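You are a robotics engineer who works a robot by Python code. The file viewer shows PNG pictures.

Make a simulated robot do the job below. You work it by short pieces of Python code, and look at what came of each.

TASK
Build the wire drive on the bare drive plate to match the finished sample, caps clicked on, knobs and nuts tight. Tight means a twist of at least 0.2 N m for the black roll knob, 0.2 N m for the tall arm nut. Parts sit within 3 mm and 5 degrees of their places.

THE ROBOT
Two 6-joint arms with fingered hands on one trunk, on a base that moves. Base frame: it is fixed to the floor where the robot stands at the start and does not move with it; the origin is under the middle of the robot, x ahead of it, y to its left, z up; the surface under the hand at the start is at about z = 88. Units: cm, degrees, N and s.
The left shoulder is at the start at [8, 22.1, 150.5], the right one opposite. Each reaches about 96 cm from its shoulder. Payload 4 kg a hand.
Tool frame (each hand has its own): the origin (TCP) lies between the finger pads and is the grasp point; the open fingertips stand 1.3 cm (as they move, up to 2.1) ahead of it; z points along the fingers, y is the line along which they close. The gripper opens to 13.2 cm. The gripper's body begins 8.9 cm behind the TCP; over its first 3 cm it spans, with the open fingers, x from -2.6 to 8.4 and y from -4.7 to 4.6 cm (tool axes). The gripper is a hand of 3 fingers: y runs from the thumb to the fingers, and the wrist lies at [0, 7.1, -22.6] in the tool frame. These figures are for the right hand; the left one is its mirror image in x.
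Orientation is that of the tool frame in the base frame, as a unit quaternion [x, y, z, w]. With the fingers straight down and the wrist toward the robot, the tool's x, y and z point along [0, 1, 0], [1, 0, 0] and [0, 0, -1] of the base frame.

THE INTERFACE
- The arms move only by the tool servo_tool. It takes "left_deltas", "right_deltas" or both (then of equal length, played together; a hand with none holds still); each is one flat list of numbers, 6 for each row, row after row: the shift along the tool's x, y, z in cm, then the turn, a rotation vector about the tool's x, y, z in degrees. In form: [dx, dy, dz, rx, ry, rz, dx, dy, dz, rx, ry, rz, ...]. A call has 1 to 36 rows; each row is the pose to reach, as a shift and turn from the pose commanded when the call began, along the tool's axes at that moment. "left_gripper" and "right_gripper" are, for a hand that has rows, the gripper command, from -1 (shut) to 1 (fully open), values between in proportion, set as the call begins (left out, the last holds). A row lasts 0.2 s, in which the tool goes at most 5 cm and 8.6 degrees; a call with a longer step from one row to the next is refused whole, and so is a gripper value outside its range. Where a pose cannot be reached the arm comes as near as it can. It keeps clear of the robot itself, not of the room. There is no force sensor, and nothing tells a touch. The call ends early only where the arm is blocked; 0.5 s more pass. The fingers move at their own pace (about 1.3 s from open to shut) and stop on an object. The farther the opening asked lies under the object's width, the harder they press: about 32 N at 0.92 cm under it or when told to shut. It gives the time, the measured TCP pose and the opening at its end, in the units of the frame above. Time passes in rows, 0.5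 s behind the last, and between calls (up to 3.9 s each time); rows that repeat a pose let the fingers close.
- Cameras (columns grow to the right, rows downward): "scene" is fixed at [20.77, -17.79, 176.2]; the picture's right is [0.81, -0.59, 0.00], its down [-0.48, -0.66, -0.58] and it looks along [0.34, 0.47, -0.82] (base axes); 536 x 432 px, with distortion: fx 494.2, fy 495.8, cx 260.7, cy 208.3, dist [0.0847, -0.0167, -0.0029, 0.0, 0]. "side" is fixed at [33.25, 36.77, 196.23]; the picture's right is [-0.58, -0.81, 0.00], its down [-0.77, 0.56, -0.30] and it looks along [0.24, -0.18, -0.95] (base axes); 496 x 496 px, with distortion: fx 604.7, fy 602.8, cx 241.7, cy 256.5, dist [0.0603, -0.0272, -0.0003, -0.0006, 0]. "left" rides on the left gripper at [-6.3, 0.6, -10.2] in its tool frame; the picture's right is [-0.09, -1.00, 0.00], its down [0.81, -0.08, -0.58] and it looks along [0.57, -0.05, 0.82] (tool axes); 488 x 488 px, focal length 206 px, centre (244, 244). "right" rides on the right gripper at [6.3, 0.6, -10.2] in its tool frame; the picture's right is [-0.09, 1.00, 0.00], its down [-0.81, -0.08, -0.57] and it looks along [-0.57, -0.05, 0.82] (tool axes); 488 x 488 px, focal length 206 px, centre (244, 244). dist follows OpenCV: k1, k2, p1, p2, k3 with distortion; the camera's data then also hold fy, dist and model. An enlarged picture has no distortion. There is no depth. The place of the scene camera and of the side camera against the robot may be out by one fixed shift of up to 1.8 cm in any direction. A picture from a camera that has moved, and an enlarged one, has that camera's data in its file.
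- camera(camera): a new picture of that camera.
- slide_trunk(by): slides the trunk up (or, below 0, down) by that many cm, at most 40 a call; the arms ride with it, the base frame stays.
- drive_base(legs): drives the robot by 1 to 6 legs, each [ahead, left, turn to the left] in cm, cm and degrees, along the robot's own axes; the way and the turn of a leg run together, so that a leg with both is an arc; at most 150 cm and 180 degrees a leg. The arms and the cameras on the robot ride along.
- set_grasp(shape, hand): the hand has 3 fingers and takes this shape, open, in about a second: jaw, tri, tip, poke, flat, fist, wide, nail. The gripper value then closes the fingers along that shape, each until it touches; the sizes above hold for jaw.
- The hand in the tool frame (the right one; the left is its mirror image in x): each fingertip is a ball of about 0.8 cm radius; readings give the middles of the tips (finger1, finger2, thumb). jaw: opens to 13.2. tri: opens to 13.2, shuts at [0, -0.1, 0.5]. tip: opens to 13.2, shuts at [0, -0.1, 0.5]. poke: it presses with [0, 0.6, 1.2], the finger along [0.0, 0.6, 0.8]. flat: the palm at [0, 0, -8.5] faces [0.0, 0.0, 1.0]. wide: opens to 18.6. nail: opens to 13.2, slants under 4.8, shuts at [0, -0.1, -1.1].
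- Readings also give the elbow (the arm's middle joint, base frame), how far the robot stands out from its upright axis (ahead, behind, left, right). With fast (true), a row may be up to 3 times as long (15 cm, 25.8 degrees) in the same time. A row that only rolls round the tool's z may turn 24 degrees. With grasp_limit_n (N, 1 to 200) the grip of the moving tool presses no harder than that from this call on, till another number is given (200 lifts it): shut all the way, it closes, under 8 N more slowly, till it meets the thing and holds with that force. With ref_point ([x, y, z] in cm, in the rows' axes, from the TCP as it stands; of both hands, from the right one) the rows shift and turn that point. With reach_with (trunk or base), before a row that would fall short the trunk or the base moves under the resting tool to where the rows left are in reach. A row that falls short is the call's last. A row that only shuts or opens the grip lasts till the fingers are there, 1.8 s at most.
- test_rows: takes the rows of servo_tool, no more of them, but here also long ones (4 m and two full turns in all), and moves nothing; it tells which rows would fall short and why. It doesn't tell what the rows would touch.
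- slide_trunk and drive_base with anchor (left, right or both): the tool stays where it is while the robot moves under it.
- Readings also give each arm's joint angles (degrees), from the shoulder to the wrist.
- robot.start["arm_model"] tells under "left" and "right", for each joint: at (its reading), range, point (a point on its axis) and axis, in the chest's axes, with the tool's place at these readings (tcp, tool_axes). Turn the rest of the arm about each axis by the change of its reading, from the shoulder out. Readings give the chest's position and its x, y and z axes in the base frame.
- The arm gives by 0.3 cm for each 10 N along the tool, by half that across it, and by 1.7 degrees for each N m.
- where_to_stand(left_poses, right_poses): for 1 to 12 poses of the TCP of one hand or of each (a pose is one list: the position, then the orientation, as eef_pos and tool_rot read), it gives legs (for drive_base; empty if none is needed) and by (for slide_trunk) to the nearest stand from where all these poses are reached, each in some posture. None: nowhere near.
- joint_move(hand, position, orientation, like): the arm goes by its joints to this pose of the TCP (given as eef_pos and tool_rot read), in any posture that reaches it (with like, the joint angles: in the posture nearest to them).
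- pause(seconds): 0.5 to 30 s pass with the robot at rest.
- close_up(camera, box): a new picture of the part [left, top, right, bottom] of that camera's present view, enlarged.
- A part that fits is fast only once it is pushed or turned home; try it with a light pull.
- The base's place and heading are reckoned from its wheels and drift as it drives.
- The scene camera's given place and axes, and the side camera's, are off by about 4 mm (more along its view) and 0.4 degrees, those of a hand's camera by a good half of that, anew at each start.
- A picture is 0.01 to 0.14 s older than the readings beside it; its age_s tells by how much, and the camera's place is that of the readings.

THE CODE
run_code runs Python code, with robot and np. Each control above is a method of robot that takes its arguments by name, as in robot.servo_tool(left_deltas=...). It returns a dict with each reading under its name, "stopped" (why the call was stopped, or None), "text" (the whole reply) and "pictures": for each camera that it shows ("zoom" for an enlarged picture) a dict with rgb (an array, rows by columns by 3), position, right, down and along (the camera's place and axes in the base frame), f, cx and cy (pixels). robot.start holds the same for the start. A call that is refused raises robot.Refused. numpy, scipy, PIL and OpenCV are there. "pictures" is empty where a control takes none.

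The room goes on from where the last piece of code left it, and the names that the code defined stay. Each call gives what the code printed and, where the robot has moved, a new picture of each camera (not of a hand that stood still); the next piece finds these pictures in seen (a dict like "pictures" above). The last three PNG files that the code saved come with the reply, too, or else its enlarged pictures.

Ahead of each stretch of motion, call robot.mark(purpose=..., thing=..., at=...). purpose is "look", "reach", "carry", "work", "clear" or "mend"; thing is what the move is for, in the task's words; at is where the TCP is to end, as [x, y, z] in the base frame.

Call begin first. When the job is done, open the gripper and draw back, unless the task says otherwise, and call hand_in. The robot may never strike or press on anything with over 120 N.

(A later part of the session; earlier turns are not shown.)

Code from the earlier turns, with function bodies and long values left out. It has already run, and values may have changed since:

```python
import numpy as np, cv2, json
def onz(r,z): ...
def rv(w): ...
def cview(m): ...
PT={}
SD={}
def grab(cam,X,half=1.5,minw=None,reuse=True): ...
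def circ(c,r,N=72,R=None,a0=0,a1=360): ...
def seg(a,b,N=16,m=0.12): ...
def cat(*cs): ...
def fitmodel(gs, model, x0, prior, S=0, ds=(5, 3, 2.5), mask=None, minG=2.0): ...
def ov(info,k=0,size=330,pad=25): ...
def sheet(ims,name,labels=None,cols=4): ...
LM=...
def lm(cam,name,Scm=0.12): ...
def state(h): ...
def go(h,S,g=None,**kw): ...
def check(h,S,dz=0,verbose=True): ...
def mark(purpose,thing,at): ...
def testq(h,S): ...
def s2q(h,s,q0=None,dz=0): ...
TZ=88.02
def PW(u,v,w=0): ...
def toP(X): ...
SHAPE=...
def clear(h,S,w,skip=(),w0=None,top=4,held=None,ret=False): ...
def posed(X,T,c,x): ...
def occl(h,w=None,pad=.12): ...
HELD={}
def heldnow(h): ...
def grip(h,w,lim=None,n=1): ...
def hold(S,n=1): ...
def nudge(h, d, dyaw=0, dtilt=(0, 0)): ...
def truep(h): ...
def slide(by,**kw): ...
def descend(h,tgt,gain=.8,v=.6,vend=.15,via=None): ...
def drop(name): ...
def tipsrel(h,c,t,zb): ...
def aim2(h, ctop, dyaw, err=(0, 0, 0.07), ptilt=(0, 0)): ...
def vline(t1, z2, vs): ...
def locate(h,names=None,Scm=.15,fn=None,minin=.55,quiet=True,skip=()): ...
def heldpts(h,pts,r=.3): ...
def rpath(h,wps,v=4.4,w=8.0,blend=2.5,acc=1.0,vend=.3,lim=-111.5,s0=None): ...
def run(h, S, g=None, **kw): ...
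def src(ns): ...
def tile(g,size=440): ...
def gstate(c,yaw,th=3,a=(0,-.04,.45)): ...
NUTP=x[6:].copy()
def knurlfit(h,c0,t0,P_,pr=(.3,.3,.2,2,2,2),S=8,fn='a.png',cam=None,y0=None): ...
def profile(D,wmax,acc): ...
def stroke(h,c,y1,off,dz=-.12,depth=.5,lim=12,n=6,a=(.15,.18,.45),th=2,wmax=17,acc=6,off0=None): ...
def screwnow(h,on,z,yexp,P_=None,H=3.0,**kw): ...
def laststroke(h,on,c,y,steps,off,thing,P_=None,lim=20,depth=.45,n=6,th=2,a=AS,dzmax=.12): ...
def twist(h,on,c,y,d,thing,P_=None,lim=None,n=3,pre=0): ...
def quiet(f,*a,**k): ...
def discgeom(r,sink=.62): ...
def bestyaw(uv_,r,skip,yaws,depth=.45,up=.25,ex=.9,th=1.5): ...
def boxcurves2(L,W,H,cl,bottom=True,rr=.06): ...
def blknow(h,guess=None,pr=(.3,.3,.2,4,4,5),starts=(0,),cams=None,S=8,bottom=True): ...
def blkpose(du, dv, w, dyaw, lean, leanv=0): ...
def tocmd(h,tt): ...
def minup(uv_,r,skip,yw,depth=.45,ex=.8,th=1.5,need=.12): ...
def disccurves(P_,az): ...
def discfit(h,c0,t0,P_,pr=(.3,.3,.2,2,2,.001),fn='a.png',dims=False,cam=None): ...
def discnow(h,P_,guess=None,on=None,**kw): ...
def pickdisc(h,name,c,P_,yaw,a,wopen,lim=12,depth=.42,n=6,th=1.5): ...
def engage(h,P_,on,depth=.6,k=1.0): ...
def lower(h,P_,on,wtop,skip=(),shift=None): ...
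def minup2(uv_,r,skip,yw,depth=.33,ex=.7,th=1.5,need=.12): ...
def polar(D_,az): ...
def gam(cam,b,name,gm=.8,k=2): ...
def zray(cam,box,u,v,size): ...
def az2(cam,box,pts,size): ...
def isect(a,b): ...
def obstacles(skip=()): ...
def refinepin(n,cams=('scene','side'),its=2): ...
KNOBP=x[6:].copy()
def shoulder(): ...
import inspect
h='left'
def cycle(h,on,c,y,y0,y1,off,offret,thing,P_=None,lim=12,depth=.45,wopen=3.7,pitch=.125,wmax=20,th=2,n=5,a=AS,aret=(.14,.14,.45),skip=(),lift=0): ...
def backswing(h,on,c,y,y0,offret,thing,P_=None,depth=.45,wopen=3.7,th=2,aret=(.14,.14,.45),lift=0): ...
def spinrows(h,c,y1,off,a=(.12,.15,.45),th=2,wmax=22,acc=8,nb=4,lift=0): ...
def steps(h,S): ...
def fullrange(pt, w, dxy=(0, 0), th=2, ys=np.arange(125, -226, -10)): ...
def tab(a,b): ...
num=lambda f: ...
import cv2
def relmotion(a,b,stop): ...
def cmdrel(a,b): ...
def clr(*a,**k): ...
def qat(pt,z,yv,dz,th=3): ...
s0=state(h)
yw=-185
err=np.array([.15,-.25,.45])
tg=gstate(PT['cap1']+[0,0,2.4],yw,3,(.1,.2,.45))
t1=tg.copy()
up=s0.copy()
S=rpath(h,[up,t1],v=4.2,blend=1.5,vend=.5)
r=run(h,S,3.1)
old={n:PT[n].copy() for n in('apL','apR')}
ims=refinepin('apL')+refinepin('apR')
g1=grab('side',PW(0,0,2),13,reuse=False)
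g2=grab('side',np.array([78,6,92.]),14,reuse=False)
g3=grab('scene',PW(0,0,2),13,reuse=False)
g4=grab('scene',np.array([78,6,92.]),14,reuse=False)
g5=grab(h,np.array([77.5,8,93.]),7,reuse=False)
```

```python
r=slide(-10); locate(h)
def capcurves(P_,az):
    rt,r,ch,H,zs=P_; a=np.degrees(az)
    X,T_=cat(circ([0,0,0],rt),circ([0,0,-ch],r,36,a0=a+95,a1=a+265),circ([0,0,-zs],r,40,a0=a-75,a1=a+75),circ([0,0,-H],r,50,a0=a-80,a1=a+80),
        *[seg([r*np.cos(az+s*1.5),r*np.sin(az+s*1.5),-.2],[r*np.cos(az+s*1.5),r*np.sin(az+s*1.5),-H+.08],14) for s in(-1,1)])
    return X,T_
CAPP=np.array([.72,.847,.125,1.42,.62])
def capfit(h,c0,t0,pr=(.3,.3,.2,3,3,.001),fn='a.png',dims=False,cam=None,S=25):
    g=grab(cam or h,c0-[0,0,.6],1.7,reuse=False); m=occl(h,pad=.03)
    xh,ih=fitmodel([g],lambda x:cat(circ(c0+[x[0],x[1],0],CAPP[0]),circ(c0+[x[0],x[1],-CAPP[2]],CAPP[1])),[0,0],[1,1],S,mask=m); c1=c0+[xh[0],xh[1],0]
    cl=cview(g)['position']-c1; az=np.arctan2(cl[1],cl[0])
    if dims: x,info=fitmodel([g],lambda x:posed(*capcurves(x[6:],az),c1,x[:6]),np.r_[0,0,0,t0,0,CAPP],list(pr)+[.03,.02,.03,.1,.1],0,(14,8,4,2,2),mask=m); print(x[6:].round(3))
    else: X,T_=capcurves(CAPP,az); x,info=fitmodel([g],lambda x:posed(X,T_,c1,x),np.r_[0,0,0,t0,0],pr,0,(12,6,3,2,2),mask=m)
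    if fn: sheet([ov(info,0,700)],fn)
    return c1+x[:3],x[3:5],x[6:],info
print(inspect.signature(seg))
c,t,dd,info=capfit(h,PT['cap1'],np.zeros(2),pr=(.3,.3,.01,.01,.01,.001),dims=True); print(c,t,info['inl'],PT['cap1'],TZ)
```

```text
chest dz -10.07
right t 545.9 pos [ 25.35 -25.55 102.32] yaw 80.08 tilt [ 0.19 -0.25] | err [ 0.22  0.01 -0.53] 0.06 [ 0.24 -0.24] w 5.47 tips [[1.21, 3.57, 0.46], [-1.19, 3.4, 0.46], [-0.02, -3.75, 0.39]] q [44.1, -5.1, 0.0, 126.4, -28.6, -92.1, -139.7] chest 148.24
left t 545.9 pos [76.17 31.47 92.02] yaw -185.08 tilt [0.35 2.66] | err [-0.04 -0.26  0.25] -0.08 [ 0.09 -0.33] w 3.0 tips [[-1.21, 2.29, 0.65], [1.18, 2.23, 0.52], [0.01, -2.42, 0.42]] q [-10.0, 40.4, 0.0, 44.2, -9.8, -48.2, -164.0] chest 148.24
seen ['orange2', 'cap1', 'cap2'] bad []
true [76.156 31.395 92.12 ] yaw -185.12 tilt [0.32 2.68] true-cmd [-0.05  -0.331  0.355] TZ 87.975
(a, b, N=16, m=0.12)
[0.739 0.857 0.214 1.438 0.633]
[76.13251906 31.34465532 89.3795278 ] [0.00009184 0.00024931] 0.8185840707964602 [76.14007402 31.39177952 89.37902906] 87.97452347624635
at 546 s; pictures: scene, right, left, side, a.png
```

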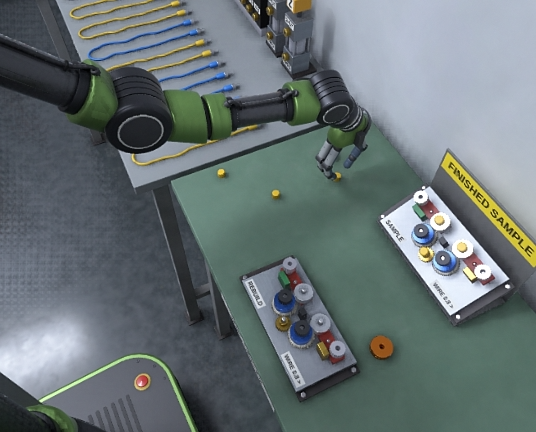

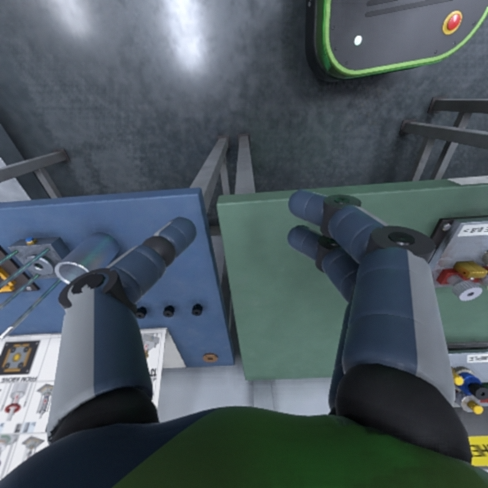

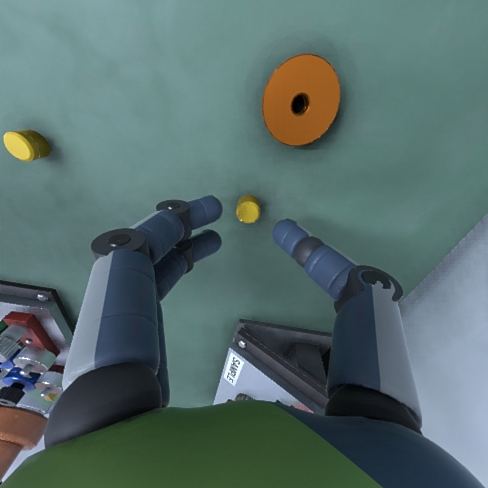

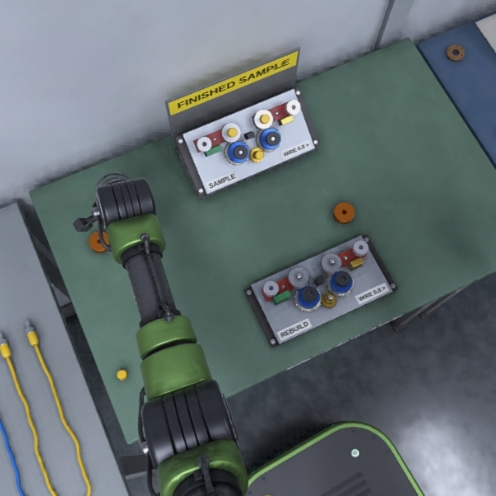

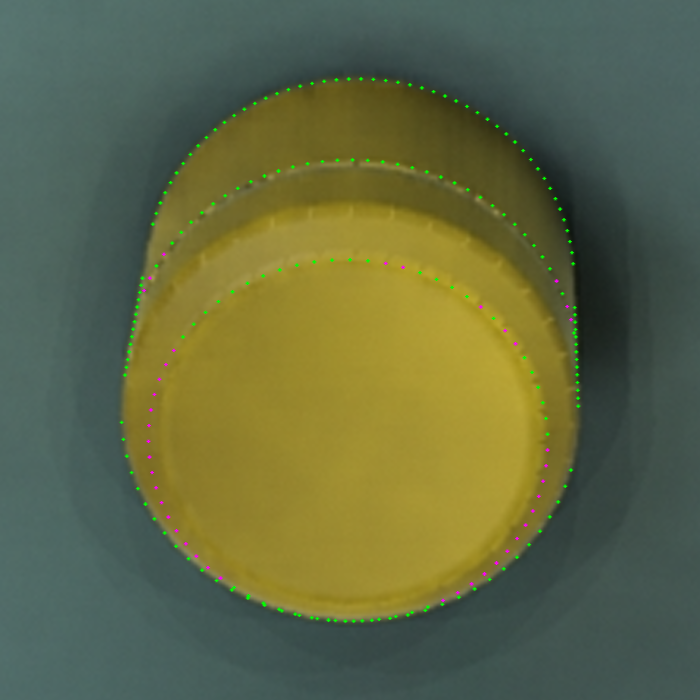

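```python
def capcurves(P_,az):
    rt,r,ch,H,zs=P_; a=np.degrees(az)
    X,T_=cat(circ([0,0,0],rt,40),circ([0,0,-ch],r,72),circ([0,0,-zs],r,40,a0=a-70,a1=a+70),circ([0,0,-H],r,50,a0=a-80,a1=a+80),
        *[seg([r*np.cos(az+s*1.5),r*np.sin(az+s*1.5),-.2],[r*np.cos(az+s*1.5),r*np.sin(az+s*1.5),-H+.08],14) for s in(-1,1)])
    return X,T_
CAPP=np.array([.70,.85,.15,1.40,.6])
c,t,dd,info=capfit(h,c,np.zeros(2),pr=(.3,.3,.01,.01,.01,.001),dims=True,S=8); print(c,t,info['inl'])
c,t,dd,info=capfit(h,c,np.zeros(2),S=8,fn='b.png'); print(c,t,info['inl'])
```

```text
[0.738 0.858 0.218 1.431 0.626]
[76.13246511 31.3447007  89.38009646] [-0.00005122  0.00009509] 0.8739130434782608
[76.13595322 31.38842453 89.40200258] [-0.69099148  0.1068815 ] 0.8304347826086956
at 546 s; pictures: a.png, b.png
```

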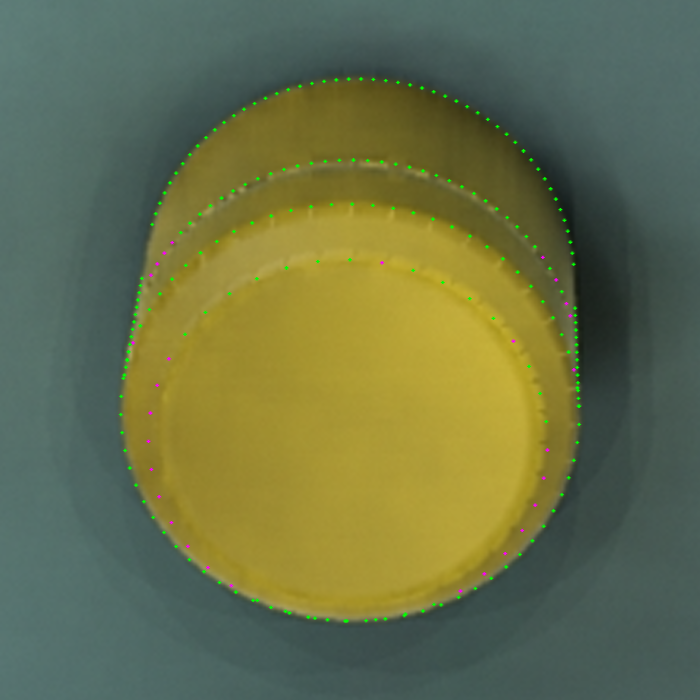

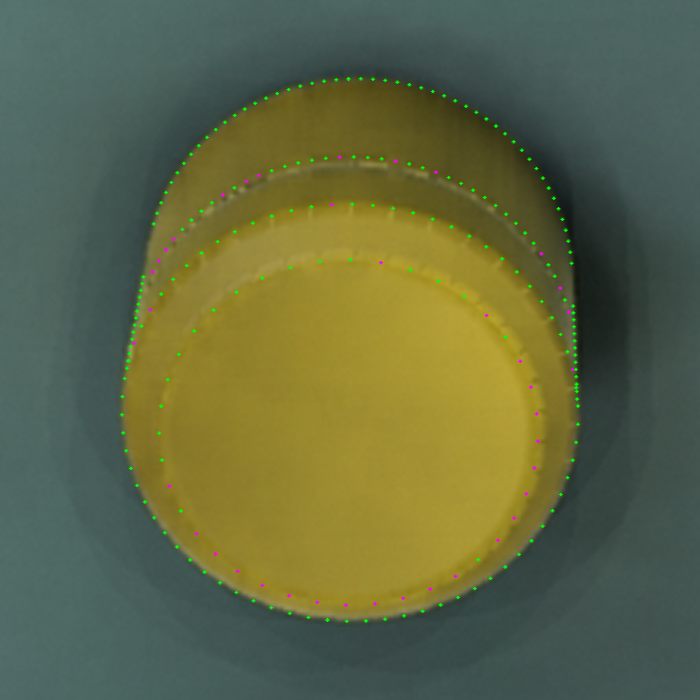

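```python
g=grab(h,c-[0,0,.6],1.7,reuse=False); m=occl(h,pad=.03); cl=cview(g)['position']-c; az=np.arctan2(cl[1],cl[0])
def capcurves(P_,az):
    rt,r,ch,H,zs=P_; a=np.degrees(az)
    X,T_=cat(circ([0,0,0],rt,40),circ([0,0,-ch],r,72),circ([0,0,-zs],r,24,a0=a-70,a1=a+70),circ([0,0,-H],r,50,a0=a-80,a1=a+80),
        *[seg([r*np.cos(az+s*1.5),r*np.sin(az+s*1.5),-.2],[r*np.cos(az+s*1.5),r*np.sin(az+s*1.5),-H+.08],14) for s in(-1,1)])
    return X,T_
for H0 in(1.4,1.45):
    x,info=fitmodel([g],lambda x:posed(*capcurves(x[2:],az),np.array([76.134,31.36,TZ+x[5]]),np.r_[x[:2],0,0,0,0]),np.r_[0,0,.68,.85,.17,H0,.6],[.2,.2,.01,.02,.05,.05,.05],0,(6,4,2,2),mask=m); print(x.round(3),info['inl'])
sheet([ov(info,0,800)],'a.png')
```

```text
[-0.    -0.005  0.67   0.857  0.154  1.361  0.56 ] 0.9205607476635514
[-0.    -0.005  0.693  0.857  0.214  1.421  0.618] 0.8644859813084113
at 546 s; pictures: a.png
```

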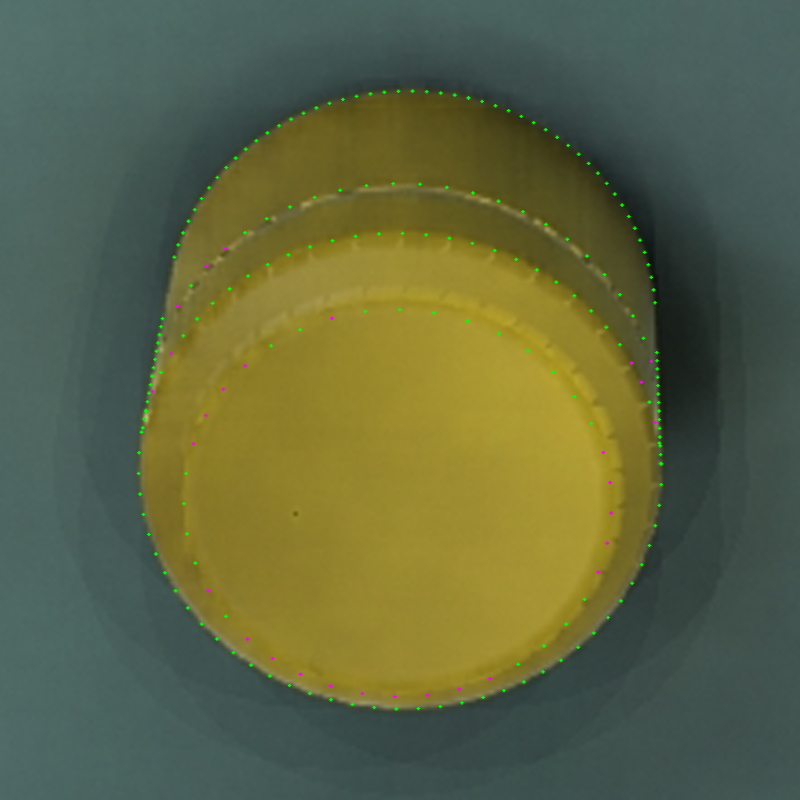

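```python
CAPP=np.array([.67,.857,.154,1.361,.56]); SHAPE['cap']=[(.85,0,1.37)]
def capnow(h,guess=None,on=None,**kw):
    c0,t0=heldnow(h)[:2] if guess is None else guess
    c,t,_,info=capfit(h,c0,t0,**kw); p,R=truep(h); Rp=rv(np.radians(np.r_[t,0])); HELD[h]=(R.T@(c-p),R.T@Rp); b=c+Rp@[0,0,-CAPP[3]]
    print('top',c.round(3),'w %.3f'%toP(c)[2],'tilt',t.round(2),'inl %.2f'%info['inl'],'in tool',HELD[h][0].round(3),'' if on is None else 'bottom-%s %s'%(on,(b-PT[on]).round(3))); tipsrel(h,c,t,CAPP[3]); return c,t,info
c=np.array([76.134,31.355,TZ+1.361])
tg=gstate(np.r_[c[:2],TZ+1.0],state(h)[3],3,(.08,.2,.45)); S=descend(h,tg,gain=1,v=.75,via=state(h)[2]-.6); check(h,S); testq(h,S)
r=run(h,S); assert r is not None and not r.get('stopped'); p,R=locate(h); c,t,info=capnow(h,(c,np.zeros(2)),S=12,pr=(.3,.3,.03,.5,.5,.001)); HELD.pop(h)
```

```text
rows 7 ikerr 0.01 margin 6.8 qmin [  -9.   42.    0.   29.  -11.  -46. -164.] qmax [  -9.   46.    0.   40.   -9.  -38. -162.] qend [  -9.   46.    0.   29.  -11.  -38. -162.]
every row is in reach
left t 547.9 pos [76.53 31.39 89.46] yaw -185.00 tilt [0.34 2.5 ] | err [ 0.12 -0.35  0.4 ] 0.01 [ 0.08 -0.49] w 3.0 tips [[-1.21, 2.29, 0.65], [1.18, 2.23, 0.52], [0.02, -2.23, 0.48]] q [-9.9, 43.5, 0.0, 33.9, -11.1, -41.0, -162.3] chest 148.24
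seen ['orange2', 'cap1'] bad []
true [76.482 31.401 89.574] yaw -185.08 tilt [0.31 2.49] true-cmd [ 0.067 -0.343  0.513] TZ 87.974
top [76.139 31.354 89.337] w -0.227 tilt [0.16 0.11] inl 0.94 in tool [0.077 0.326 0.251] 
tips r,z over bottom [(2.36, 1.04), (2.21, 1.17), (2.55, 1.03)]
at 548 s; pictures: scene, left, side, a.png
```

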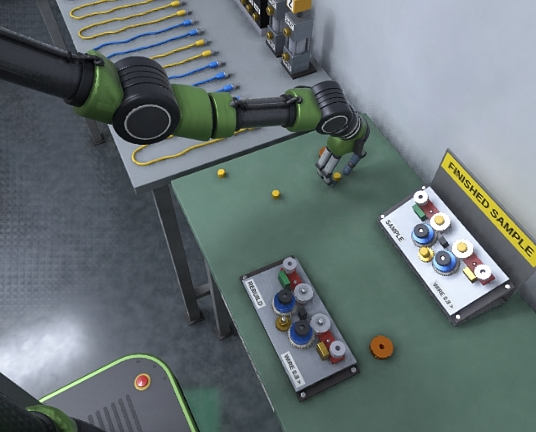

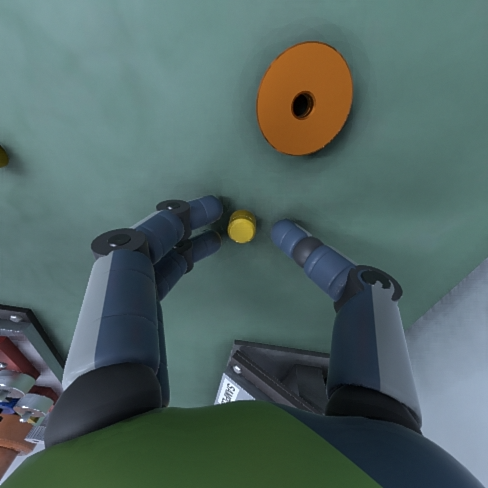

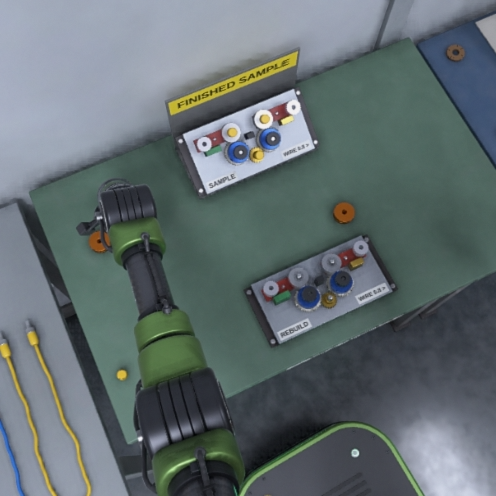

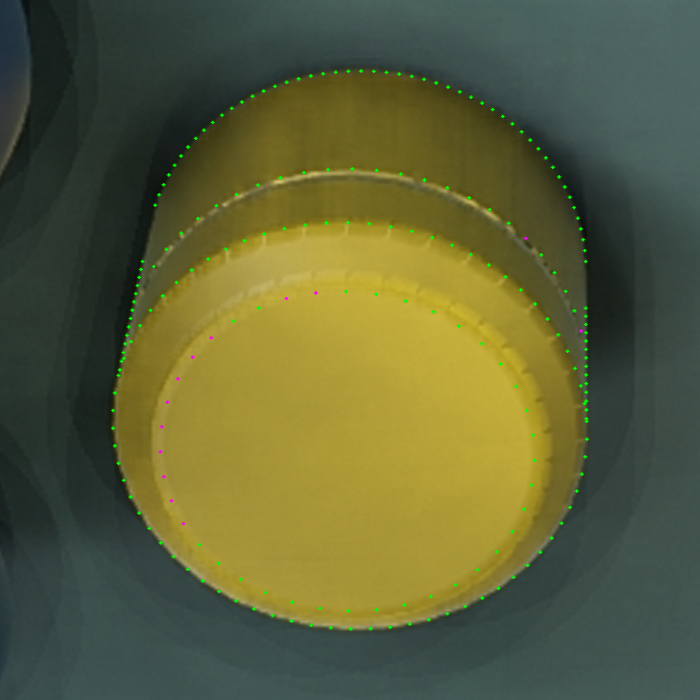

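```python
grip(h,0,9,n=7); drop('cap1'); p,R=locate(h); c,t,info=capnow(h,(c,np.zeros(2)),S=25)
```

```text
left t 550.5 pos [76.55 31.32 89.38] yaw -185.09 tilt [0.35 2.82] | err [ 0.14 -0.42  0.32] -0.08 [ 0.09 -0.17] w 0.83 tips [[-1.24, 1.02, 0.53], [1.2, 1.26, 0.51], [-0.04, -1.22, 0.25]] q [-9.9, 43.6, 0.0, 33.8, -11.0, -41.1, -162.3] chest 148.24
seen ['orange2'] bad []
true [76.424 31.404 89.534] yaw -185.15 tilt [0.34 2.7 ] true-cmd [ 0.013 -0.342  0.473] TZ 87.973
top [76.137 31.243 89.354] w -0.209 tilt [ 0.18 -0.15] inl 0.41 in tool [0.186 0.263 0.192] 
tips r,z over bottom [(1.62, 1.06), (1.43, 1.09), (1.5, 1.23)]
at 551 s; pictures: scene, left, side, a.png
```

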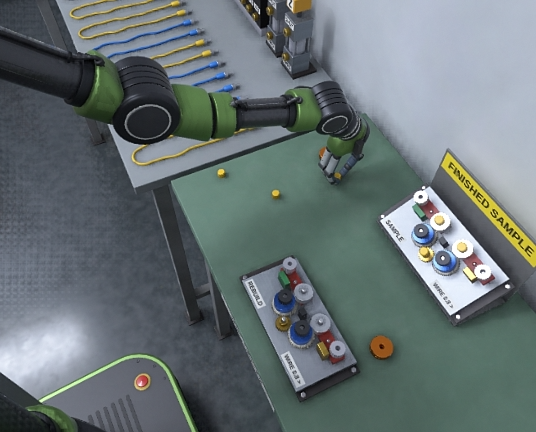

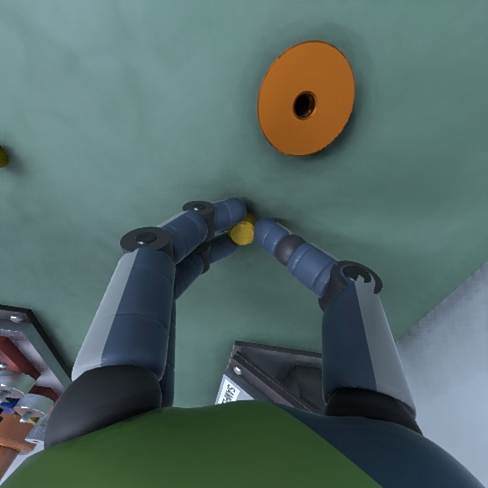

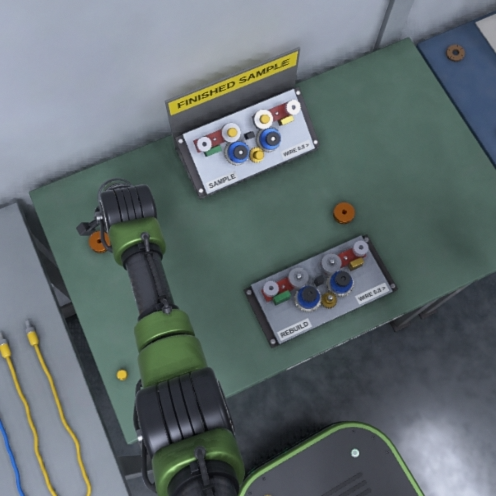

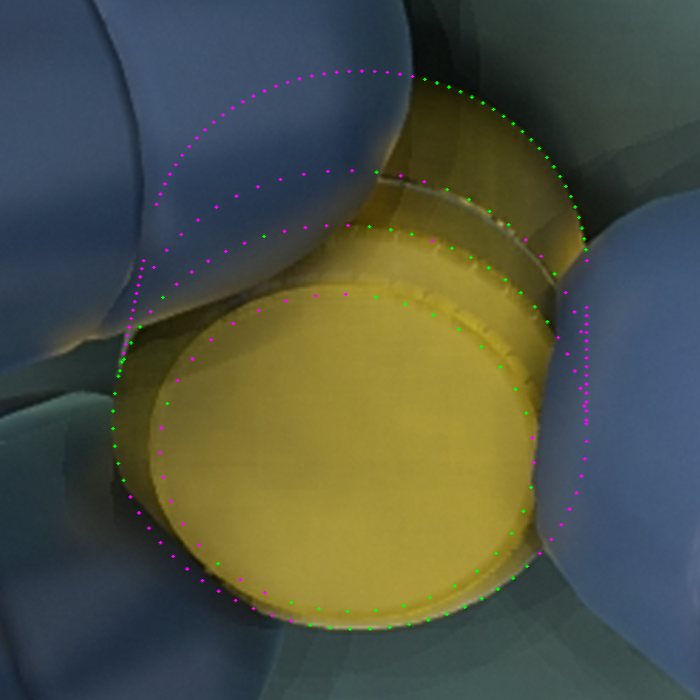

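```python
def yellowmask(g):
    hsv=cv2.cvtColor(g['rgb'] if 'rgb' in g else g['im'],cv2.COLOR_RGB2HSV); return (hsv[...,0]>14)&(hsv[...,0]<38)&(hsv[...,1]>90)
print(info['gs'][0].keys() if isinstance(info['gs'][0],dict) else type(info['gs'][0]))
s=state(h); S=np.array([s+[-.02*k*k,0,d,0,0,0] for k,d in enumerate([.25,.7,1.3,1.8,2.1])])
mark('carry','yellow cap',PT['shaftP']+[0,0,1]); r=run(h,S); locate(h); c,t,info=capnow(h,S=25)
```

```text
dict_keys(['cam', 'stop', 'stand', 'position', 'R', 'f', 'cx', 'cy', 'rgb', 'sm', 'gx', 'gy'])
left t 551.9 pos [76.1  31.42 91.38] yaw -185.08 tilt [0.35 2.82] | err [ 0.01 -0.32  0.22] -0.08 [ 0.09 -0.17] w 0.82 tips [[-1.24, 1.02, 0.53], [1.2, 1.26, 0.51], [-0.04, -1.22, 0.25]] q [-10.0, 40.4, 0.0, 43.1, -9.9, -47.1, -163.8] chest 148.24
seen ['orange2'] bad []
true [76.047 31.435 91.458] yaw -185.11 tilt [0.32 2.77] true-cmd [-0.045 -0.311  0.297] TZ 87.973
top [75.761 31.277 91.262] w 1.699 tilt [-0.16 -0.11] inl 0.41 in tool [0.183 0.261 0.209] 
tips r,z over bottom [(1.62, 1.08), (1.43, 1.11), (1.49, 1.25)]
at 552 s; pictures: scene, left, side, a.png
```

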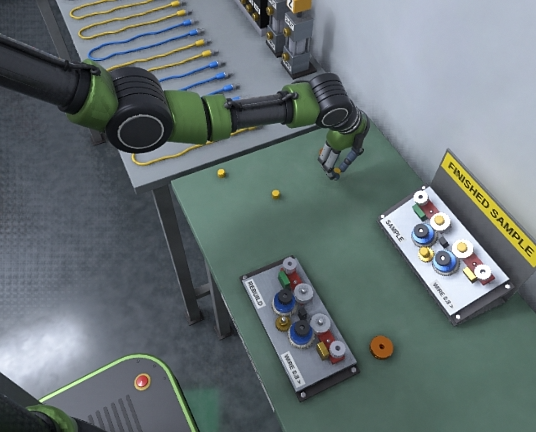

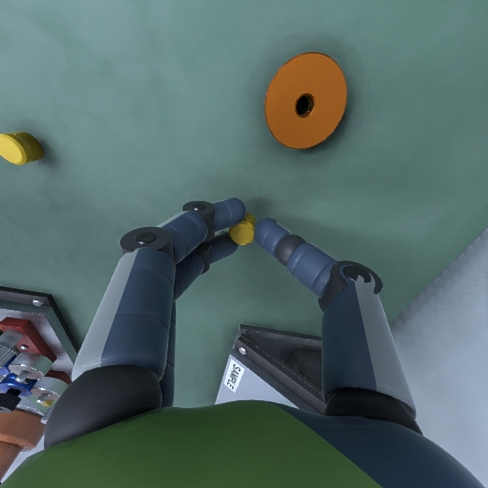

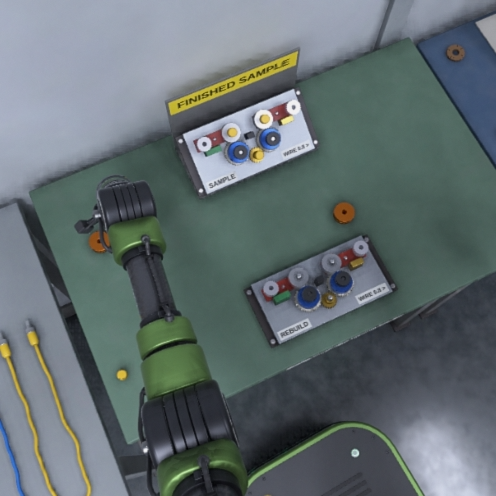

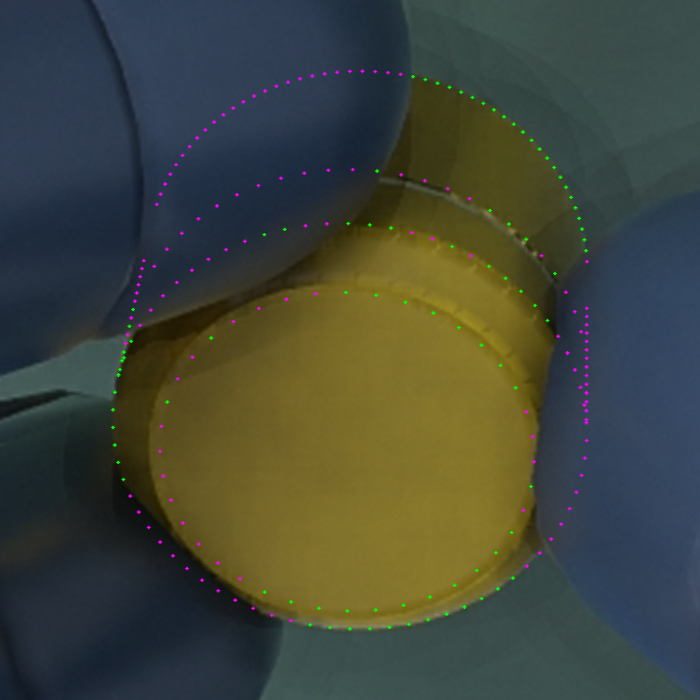

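```python
cpts=[[.45*np.cos(a),.45*np.sin(a),-.96] for a in range(6)]
s0=state(h); err=np.array([0,-.18,.25]); yw=-191.5
t1=aim2(h,PT['shaftP']+[0,0,CAPP[3]+.42],yw-s0[3],err=err)
mid=s0*.6+t1*.4; mid[2]=96.8
m2=t1.copy(); m2[2]=96.9
S=rpath(h,[mid,m2,t1],v=4.0,w=8,blend=1.0,vend=.2)
check(h,S); cl_=clr(h,S+np.r_[err,0,0,0],.85,held=heldpts(h,cpts,.4),top=6); print(cl_); print(t1.round(2)); print(S[-9:,:3].round(2))
```

```text
rows 22 ikerr 0.01 margin 8.0 qmin [ -47.   14.    0.   43.  -25.  -80. -164.] qmax [ -10.   40.    0.   93.   -9.  -47. -137.] qend [ -47.   14.    0.   90.  -25.  -76. -137.]
clear [(0.42, 'shaftP', (21, 53)), (0.93, 'knob1', (21, 44)), (1.26, 'knob2', (21, 43)), (1.38, 'pinion', (21, 53)), (1.5, 'blue2', (21, 44)), (1.53, 'blue1', (21, 58))]
[  44.81   10.46   94.24 -191.6     0.8     2.81]
[[48.6  13.04 96.88]
 [47.33 12.18 96.89]
 [46.22 11.42 96.89]
 [45.28 10.78 96.84]
 [44.82 10.47 96.13]
 [44.81 10.46 95.37]
 [44.81 10.46 94.81]
 [44.81 10.46 94.43]
 [44.81 10.46 94.24]]
at 552 s; pictures: none, as the robot has not moved
```

```python
r=run(h,hold(S)); locate(h); c,t,info=capnow(h,on='shaftP',S=20)
g=grab(h,PT['shaftP']+[0,0,.3],3.2,reuse=False); sheet([tile(g,800)],'b.png')
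```

```text
left t 556.6 pos [44.59 10.12 94.37] yaw -192.07 tilt [1.14 2.4 ] | err [-0.22 -0.34  0.13] -0.48 [ 0.33 -0.41] w 0.77 tips [[-1.19, 0.89, 0.53], [1.22, 1.07, 0.34], [0.05, -1.31, 0.35]] q [-48.1, 13.9, 0.0, 90.1, -25.6, -76.4, -137.3] chest 148.1
seen ['pinL'] bad []
true [44.628 10.24  94.422] yaw -192.07 tilt [1.11 2.38] true-cmd [-0.182 -0.222  0.178] TZ 87.973
top [44.399 10.079 94.193] w 4.630 tilt [-0.63  0.78] inl 0.36 in tool [0.207 0.18  0.236] bottom-shaftP [-0.125 -0.092  0.315]
tips r,z over bottom [(1.58, 1.12), (1.35, 1.26), (1.49, 1.2)]
at 557 s; pictures: scene, left, side, a.png, b.png
```

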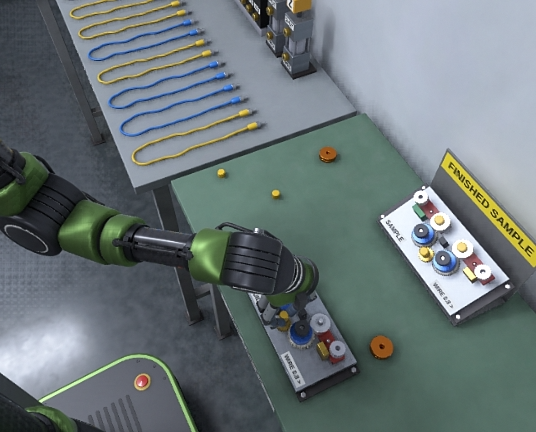

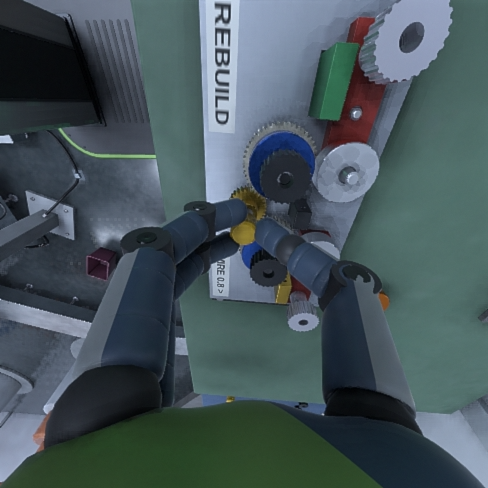

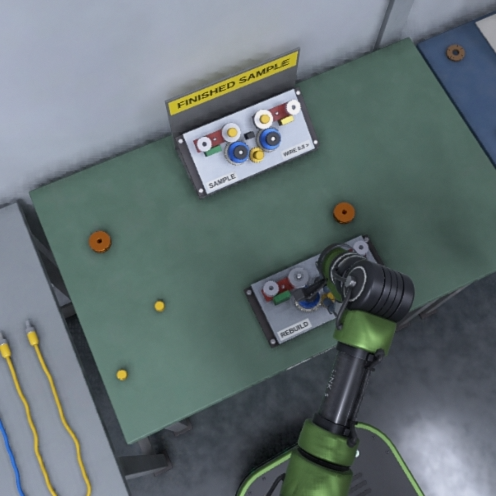

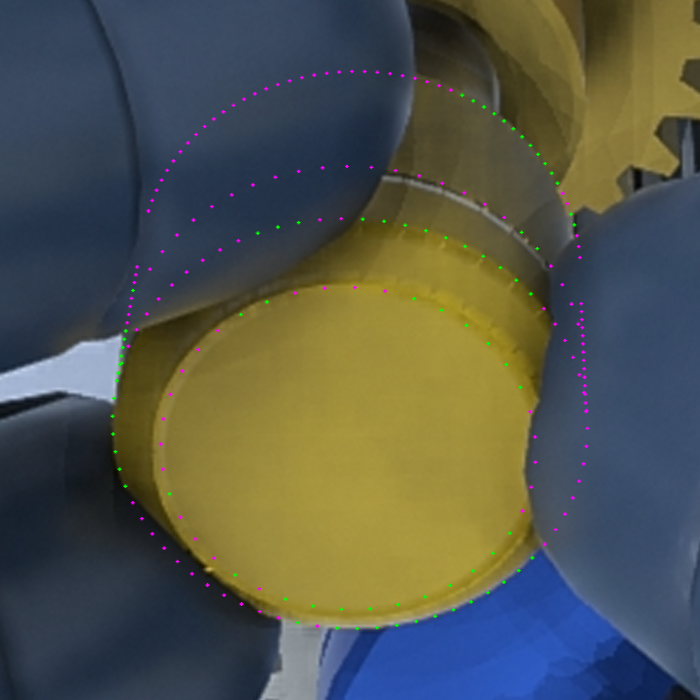

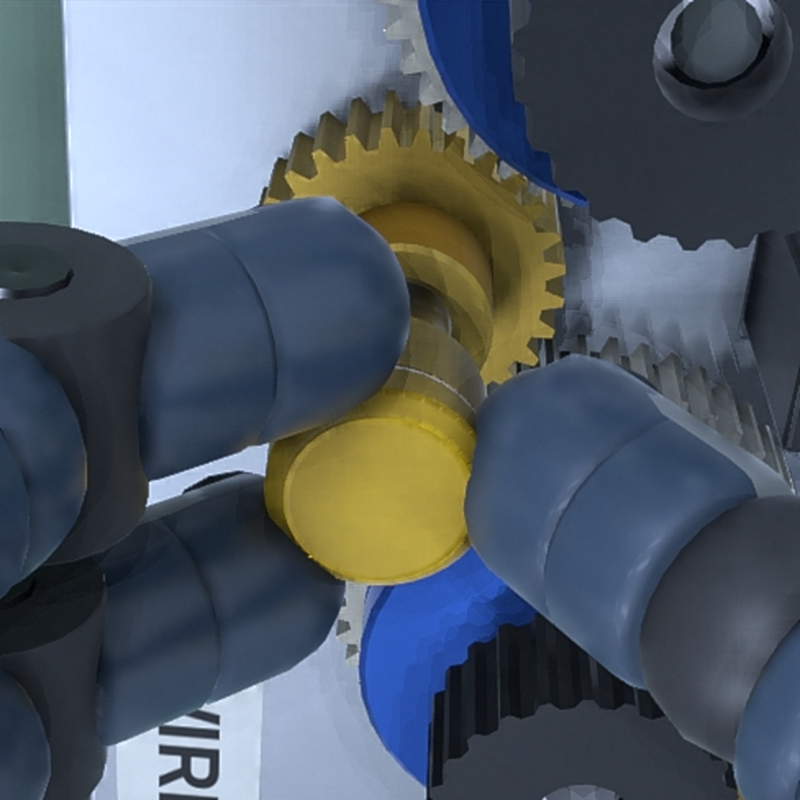

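```python
REF={'kL':('shaftL',4.395,KNOBP),'kR':('shaftR',4.395,KNOBP),'nL':('studL',4.01,NUTP),'nR':('studR',4.01,NUTP)}
def refs(names):
    out={}
    for n in names:
        on,w,P_=REF[n]; c0=np.r_[PT[on][:2],PW(0,0,w)[2]]
        try:
            c_,t_,y_,i_=knurlfit(h,c0,np.zeros(2),P_,pr=(.3,.3,.3,.05,.05,10),fn=None,S=16); out[n]=c_-c0; print(n,(c_-c0).round(3),'inl %.2f'%i_['inl'])
        except Exception as e: print(n,'fail',e)
    return out
o=refs(['kL','kR','nL','nR'])
for n in('apL',):
    i_=lm(h,n,.15); v=cview(i_['g']); d=v['along']+v['right']*(i_['uv'][0]-v['cx'])/v['f']+v['down']*(i_['uv'][1]-v['cy'])/v['f']; print(n,(onz((v['position'],d),PT[n][2])-PT[n]).round(3),i_['inl'])
print(LM['knob1'],LM['nut2'],LM['shaftP'],SD.get('apL'),SD.get('knob1'),SD.get('shaftL')); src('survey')
```

```text
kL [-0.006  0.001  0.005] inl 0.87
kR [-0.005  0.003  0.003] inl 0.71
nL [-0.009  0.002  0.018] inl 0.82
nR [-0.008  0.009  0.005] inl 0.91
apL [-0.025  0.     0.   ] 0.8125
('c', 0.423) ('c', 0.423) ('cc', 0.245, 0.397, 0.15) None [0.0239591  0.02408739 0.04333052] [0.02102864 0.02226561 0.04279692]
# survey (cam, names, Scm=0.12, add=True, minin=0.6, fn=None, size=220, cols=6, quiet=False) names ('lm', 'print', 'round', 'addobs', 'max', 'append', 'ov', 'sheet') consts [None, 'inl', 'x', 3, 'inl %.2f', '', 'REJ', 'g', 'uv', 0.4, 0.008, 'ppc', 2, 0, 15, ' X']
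at 557 s; pictures: 1851_zoom.png, 1852_zoom.png, 1853_zoom.png
```

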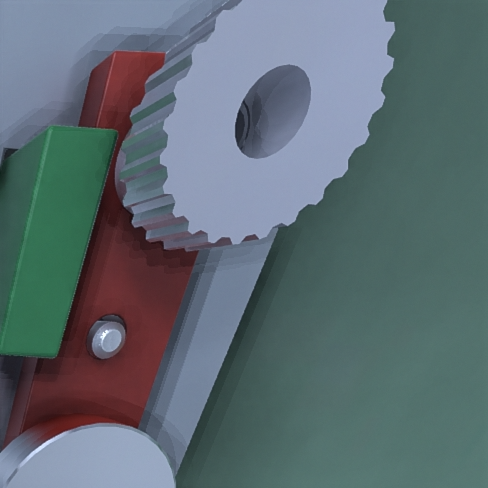

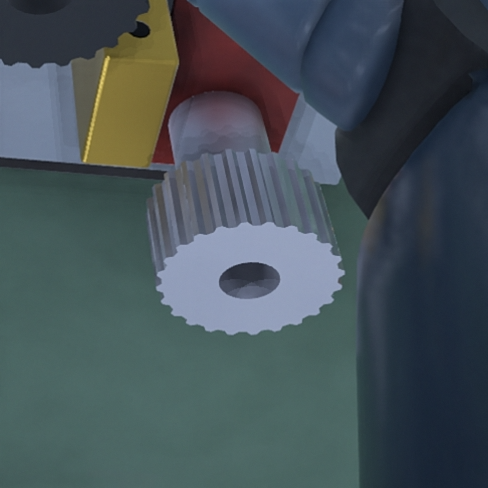

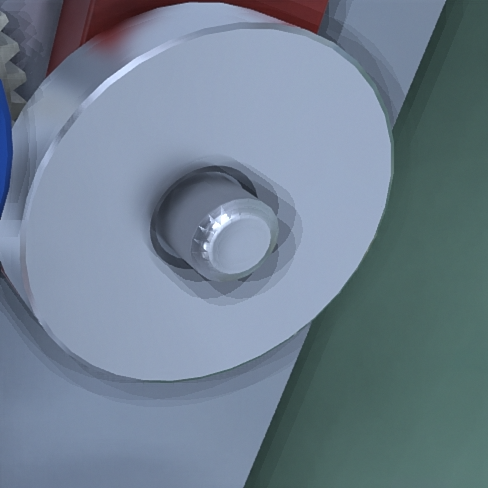

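```python
def fixoff(names=('kL','kR','nL','nR')):
    o=[]
    for n in names:
        on,w,P_=REF[n]; c0=np.r_[PT[on][:2],PW(0,0,w)[2]]
        try:
            c_,t_,y_,i_=knurlfit(h,c0,np.zeros(2),P_,pr=(.3,.3,.3,.05,.05,10),fn=None,S=16)
            if i_['inl']>.65: o.append(c_-c0); print(' ',n,(c_-c0).round(3),'%.2f'%i_['inl'],end=';')
        except Exception as e: pass
    print(); return np.median(o,0) if o else np.zeros(3)
t1=nudge(h,[.14,.10,-.17],dtilt=(.3,-.4)); s=state(h)
r=go(h,[s*.4+t1*.6,t1,t1]); locate(h); e=fixoff(('kL','nR')); c,t,info=capnow(h,on='shaftP',S=12)
```

```text
left t 557.3 pos [44.81 10.39 94.18] yaw -192.07 tilt [1.53 2.28] | err [-0.14 -0.17  0.1 ] -0.48 [ 0.43 -0.13] w 0.75 tips [[-1.15, 0.82, 0.46], [1.14, 1.04, 0.43], [0.03, -1.2, 0.39]] q [-48.0, 13.9, 0.0, 89.6, -25.9, -76.1, -137.3] chest 148.1
seen ['pinL'] bad []
true [44.752 10.393 94.202] yaw -192.05 tilt [1.49 2.29] true-cmd [-0.196 -0.164  0.126] TZ 87.974
  kL [-0.022  0.01   0.047] 0.84;  nR [-0.028 -0.002 -0.013] 0.93;
top [44.582 10.227 94.018] w 4.454 tilt [1.54 2.61] inl 0.41 in tool [0.201 0.123 0.187] bottom-shaftP [0.013 0.107 0.141]
tips r,z over bottom [(1.52, 1.08), (1.31, 1.11), (1.34, 1.17)]
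at 557 s; pictures: scene, side, a.png
```

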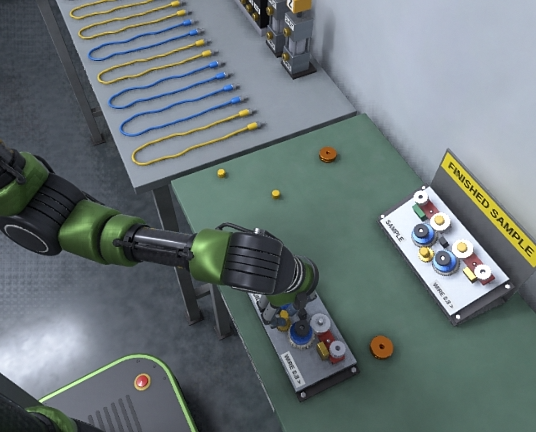

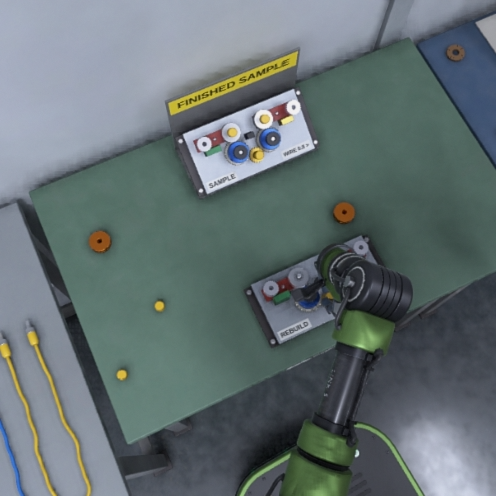

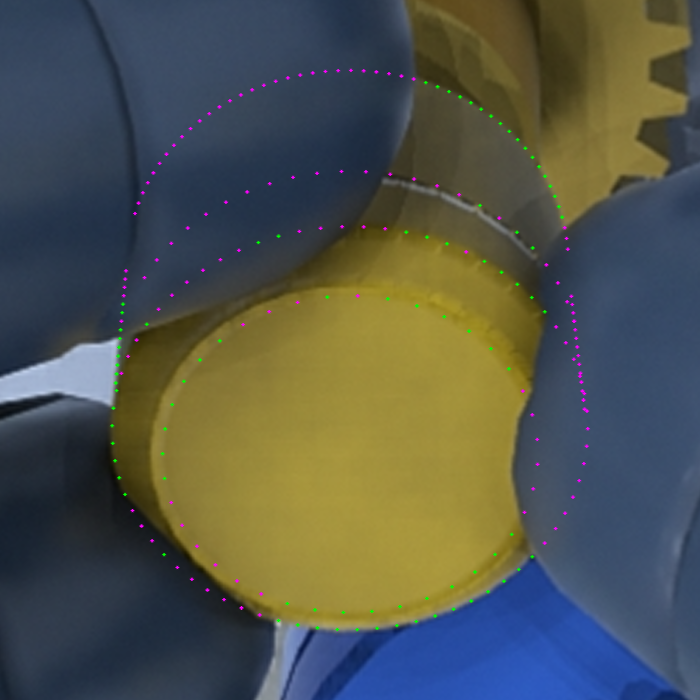

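```python
t1=nudge(h,[-.03,-.1,-.08],dtilt=(-.6,-.8)); S=np.vstack([t1,vline(t1,t1[2]-.62,[.15,.2,.2])])
r=go(h,S); locate(h); e=fixoff(('kL','nR')); c,t,info=capnow(h,on='shaftP',S=15)
```

```text
left t 558.7 pos [44.7  10.23 93.45] yaw -192.07 tilt [0.96 1.52] | err [-0.22 -0.23  0.07] -0.48 [ 0.46 -0.08] w 0.7 tips [[-1.15, 0.82, 0.46], [1.14, 1.04, 0.43], [0.03, -1.2, 0.39]] q [-48.3, 13.4, 0.0, 89.2, -26.7, -74.6, -136.3] chest 148.1
seen ['pinL', 'pinR'] bad []
true [44.743 10.278 93.55 ] yaw -192.05 tilt [1.04 1.48] true-cmd [-0.171 -0.181  0.173] TZ 87.974
  kL [ 0.014 -0.008 -0.01 ] 0.88;  nR [ 0.011 -0.01  -0.02 ] 0.92;
top [44.558 10.109 93.366] w 3.802 tilt [1.03 1.18] inl 0.37 in tool [0.206 0.14  0.186] bottom-shaftP [ 0.024 -0.023 -0.512]
tips r,z over bottom [(1.52, 1.09), (1.3, 1.12), (1.35, 1.15)]
at 559 s; pictures: scene, left, side, a.png
```

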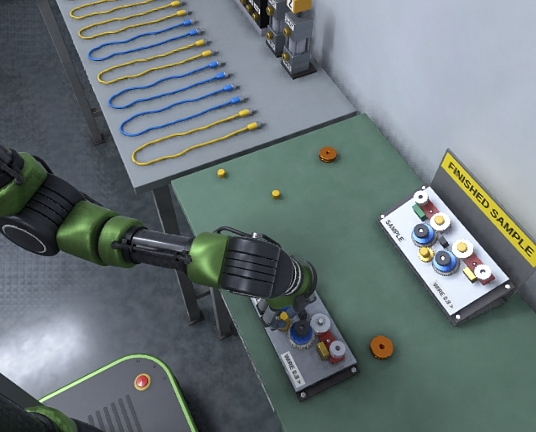

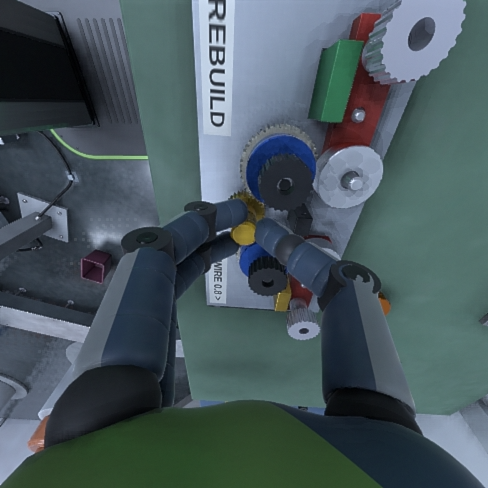

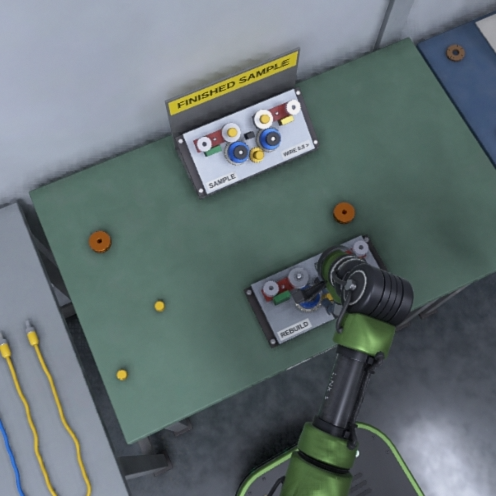

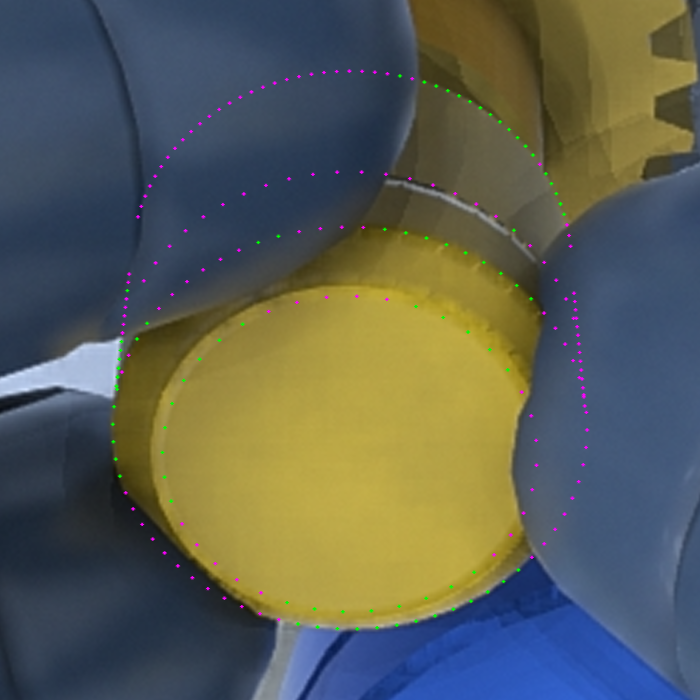

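```python
mark('work','yellow cap',PT['shaftP']+[0,0,.6])
t1=nudge(h,[-.02,.02,0]); S=vline(t1,t1[2]-.62,[.15,.15,.15]); print(clr(h,S+[-.17,-.18,.17,0,0,0],.75,skip=('shaftP',)))
r=go(h,hold(S)); locate(h); e=fixoff(('kL','nR')); c,t,info=capnow(h,on='shaftP',S=15)
```

```text
clear [(0.24, 'pinion', (4, 44)), (0.41, 'blue2', (4, 44)), (0.72, 'blue1', (4, 44)), (0.84, 'blk', (4, 41))]
left t 559.9 pos [44.82 10.14 93.02] yaw -192.07 tilt [1.19 1.42] | err [-0.08 -0.34  0.26] -0.48 [ 0.69 -0.19] w 0.72 tips [[-1.15, 0.82, 0.46], [1.14, 1.04, 0.43], [0.03, -1.2, 0.39]] q [-48.3, 13.4, 0.0, 88.4, -26.8, -73.9, -135.9] chest 148.21
seen ['pinL', 'pinR'] bad []
true [44.745 10.256 93.133] yaw -192.06 tilt [1.1  1.42] true-cmd [-0.148 -0.226  0.376] TZ 87.974
  kL [ 0.011 -0.017  0.02 ] 0.86;  nR [ 0.004 -0.026 -0.007] 0.90;
top [44.534 10.097 93.035] w 3.471 tilt [1.24 0.61] inl 0.43 in tool [0.201 0.171 0.1  ] bottom-shaftP [ 0.013 -0.03  -0.844]
tips r,z over bottom [(1.5, 1.0), (1.28, 1.05), (1.38, 1.05)]
at 560 s; pictures: scene, left, side, a.png
```

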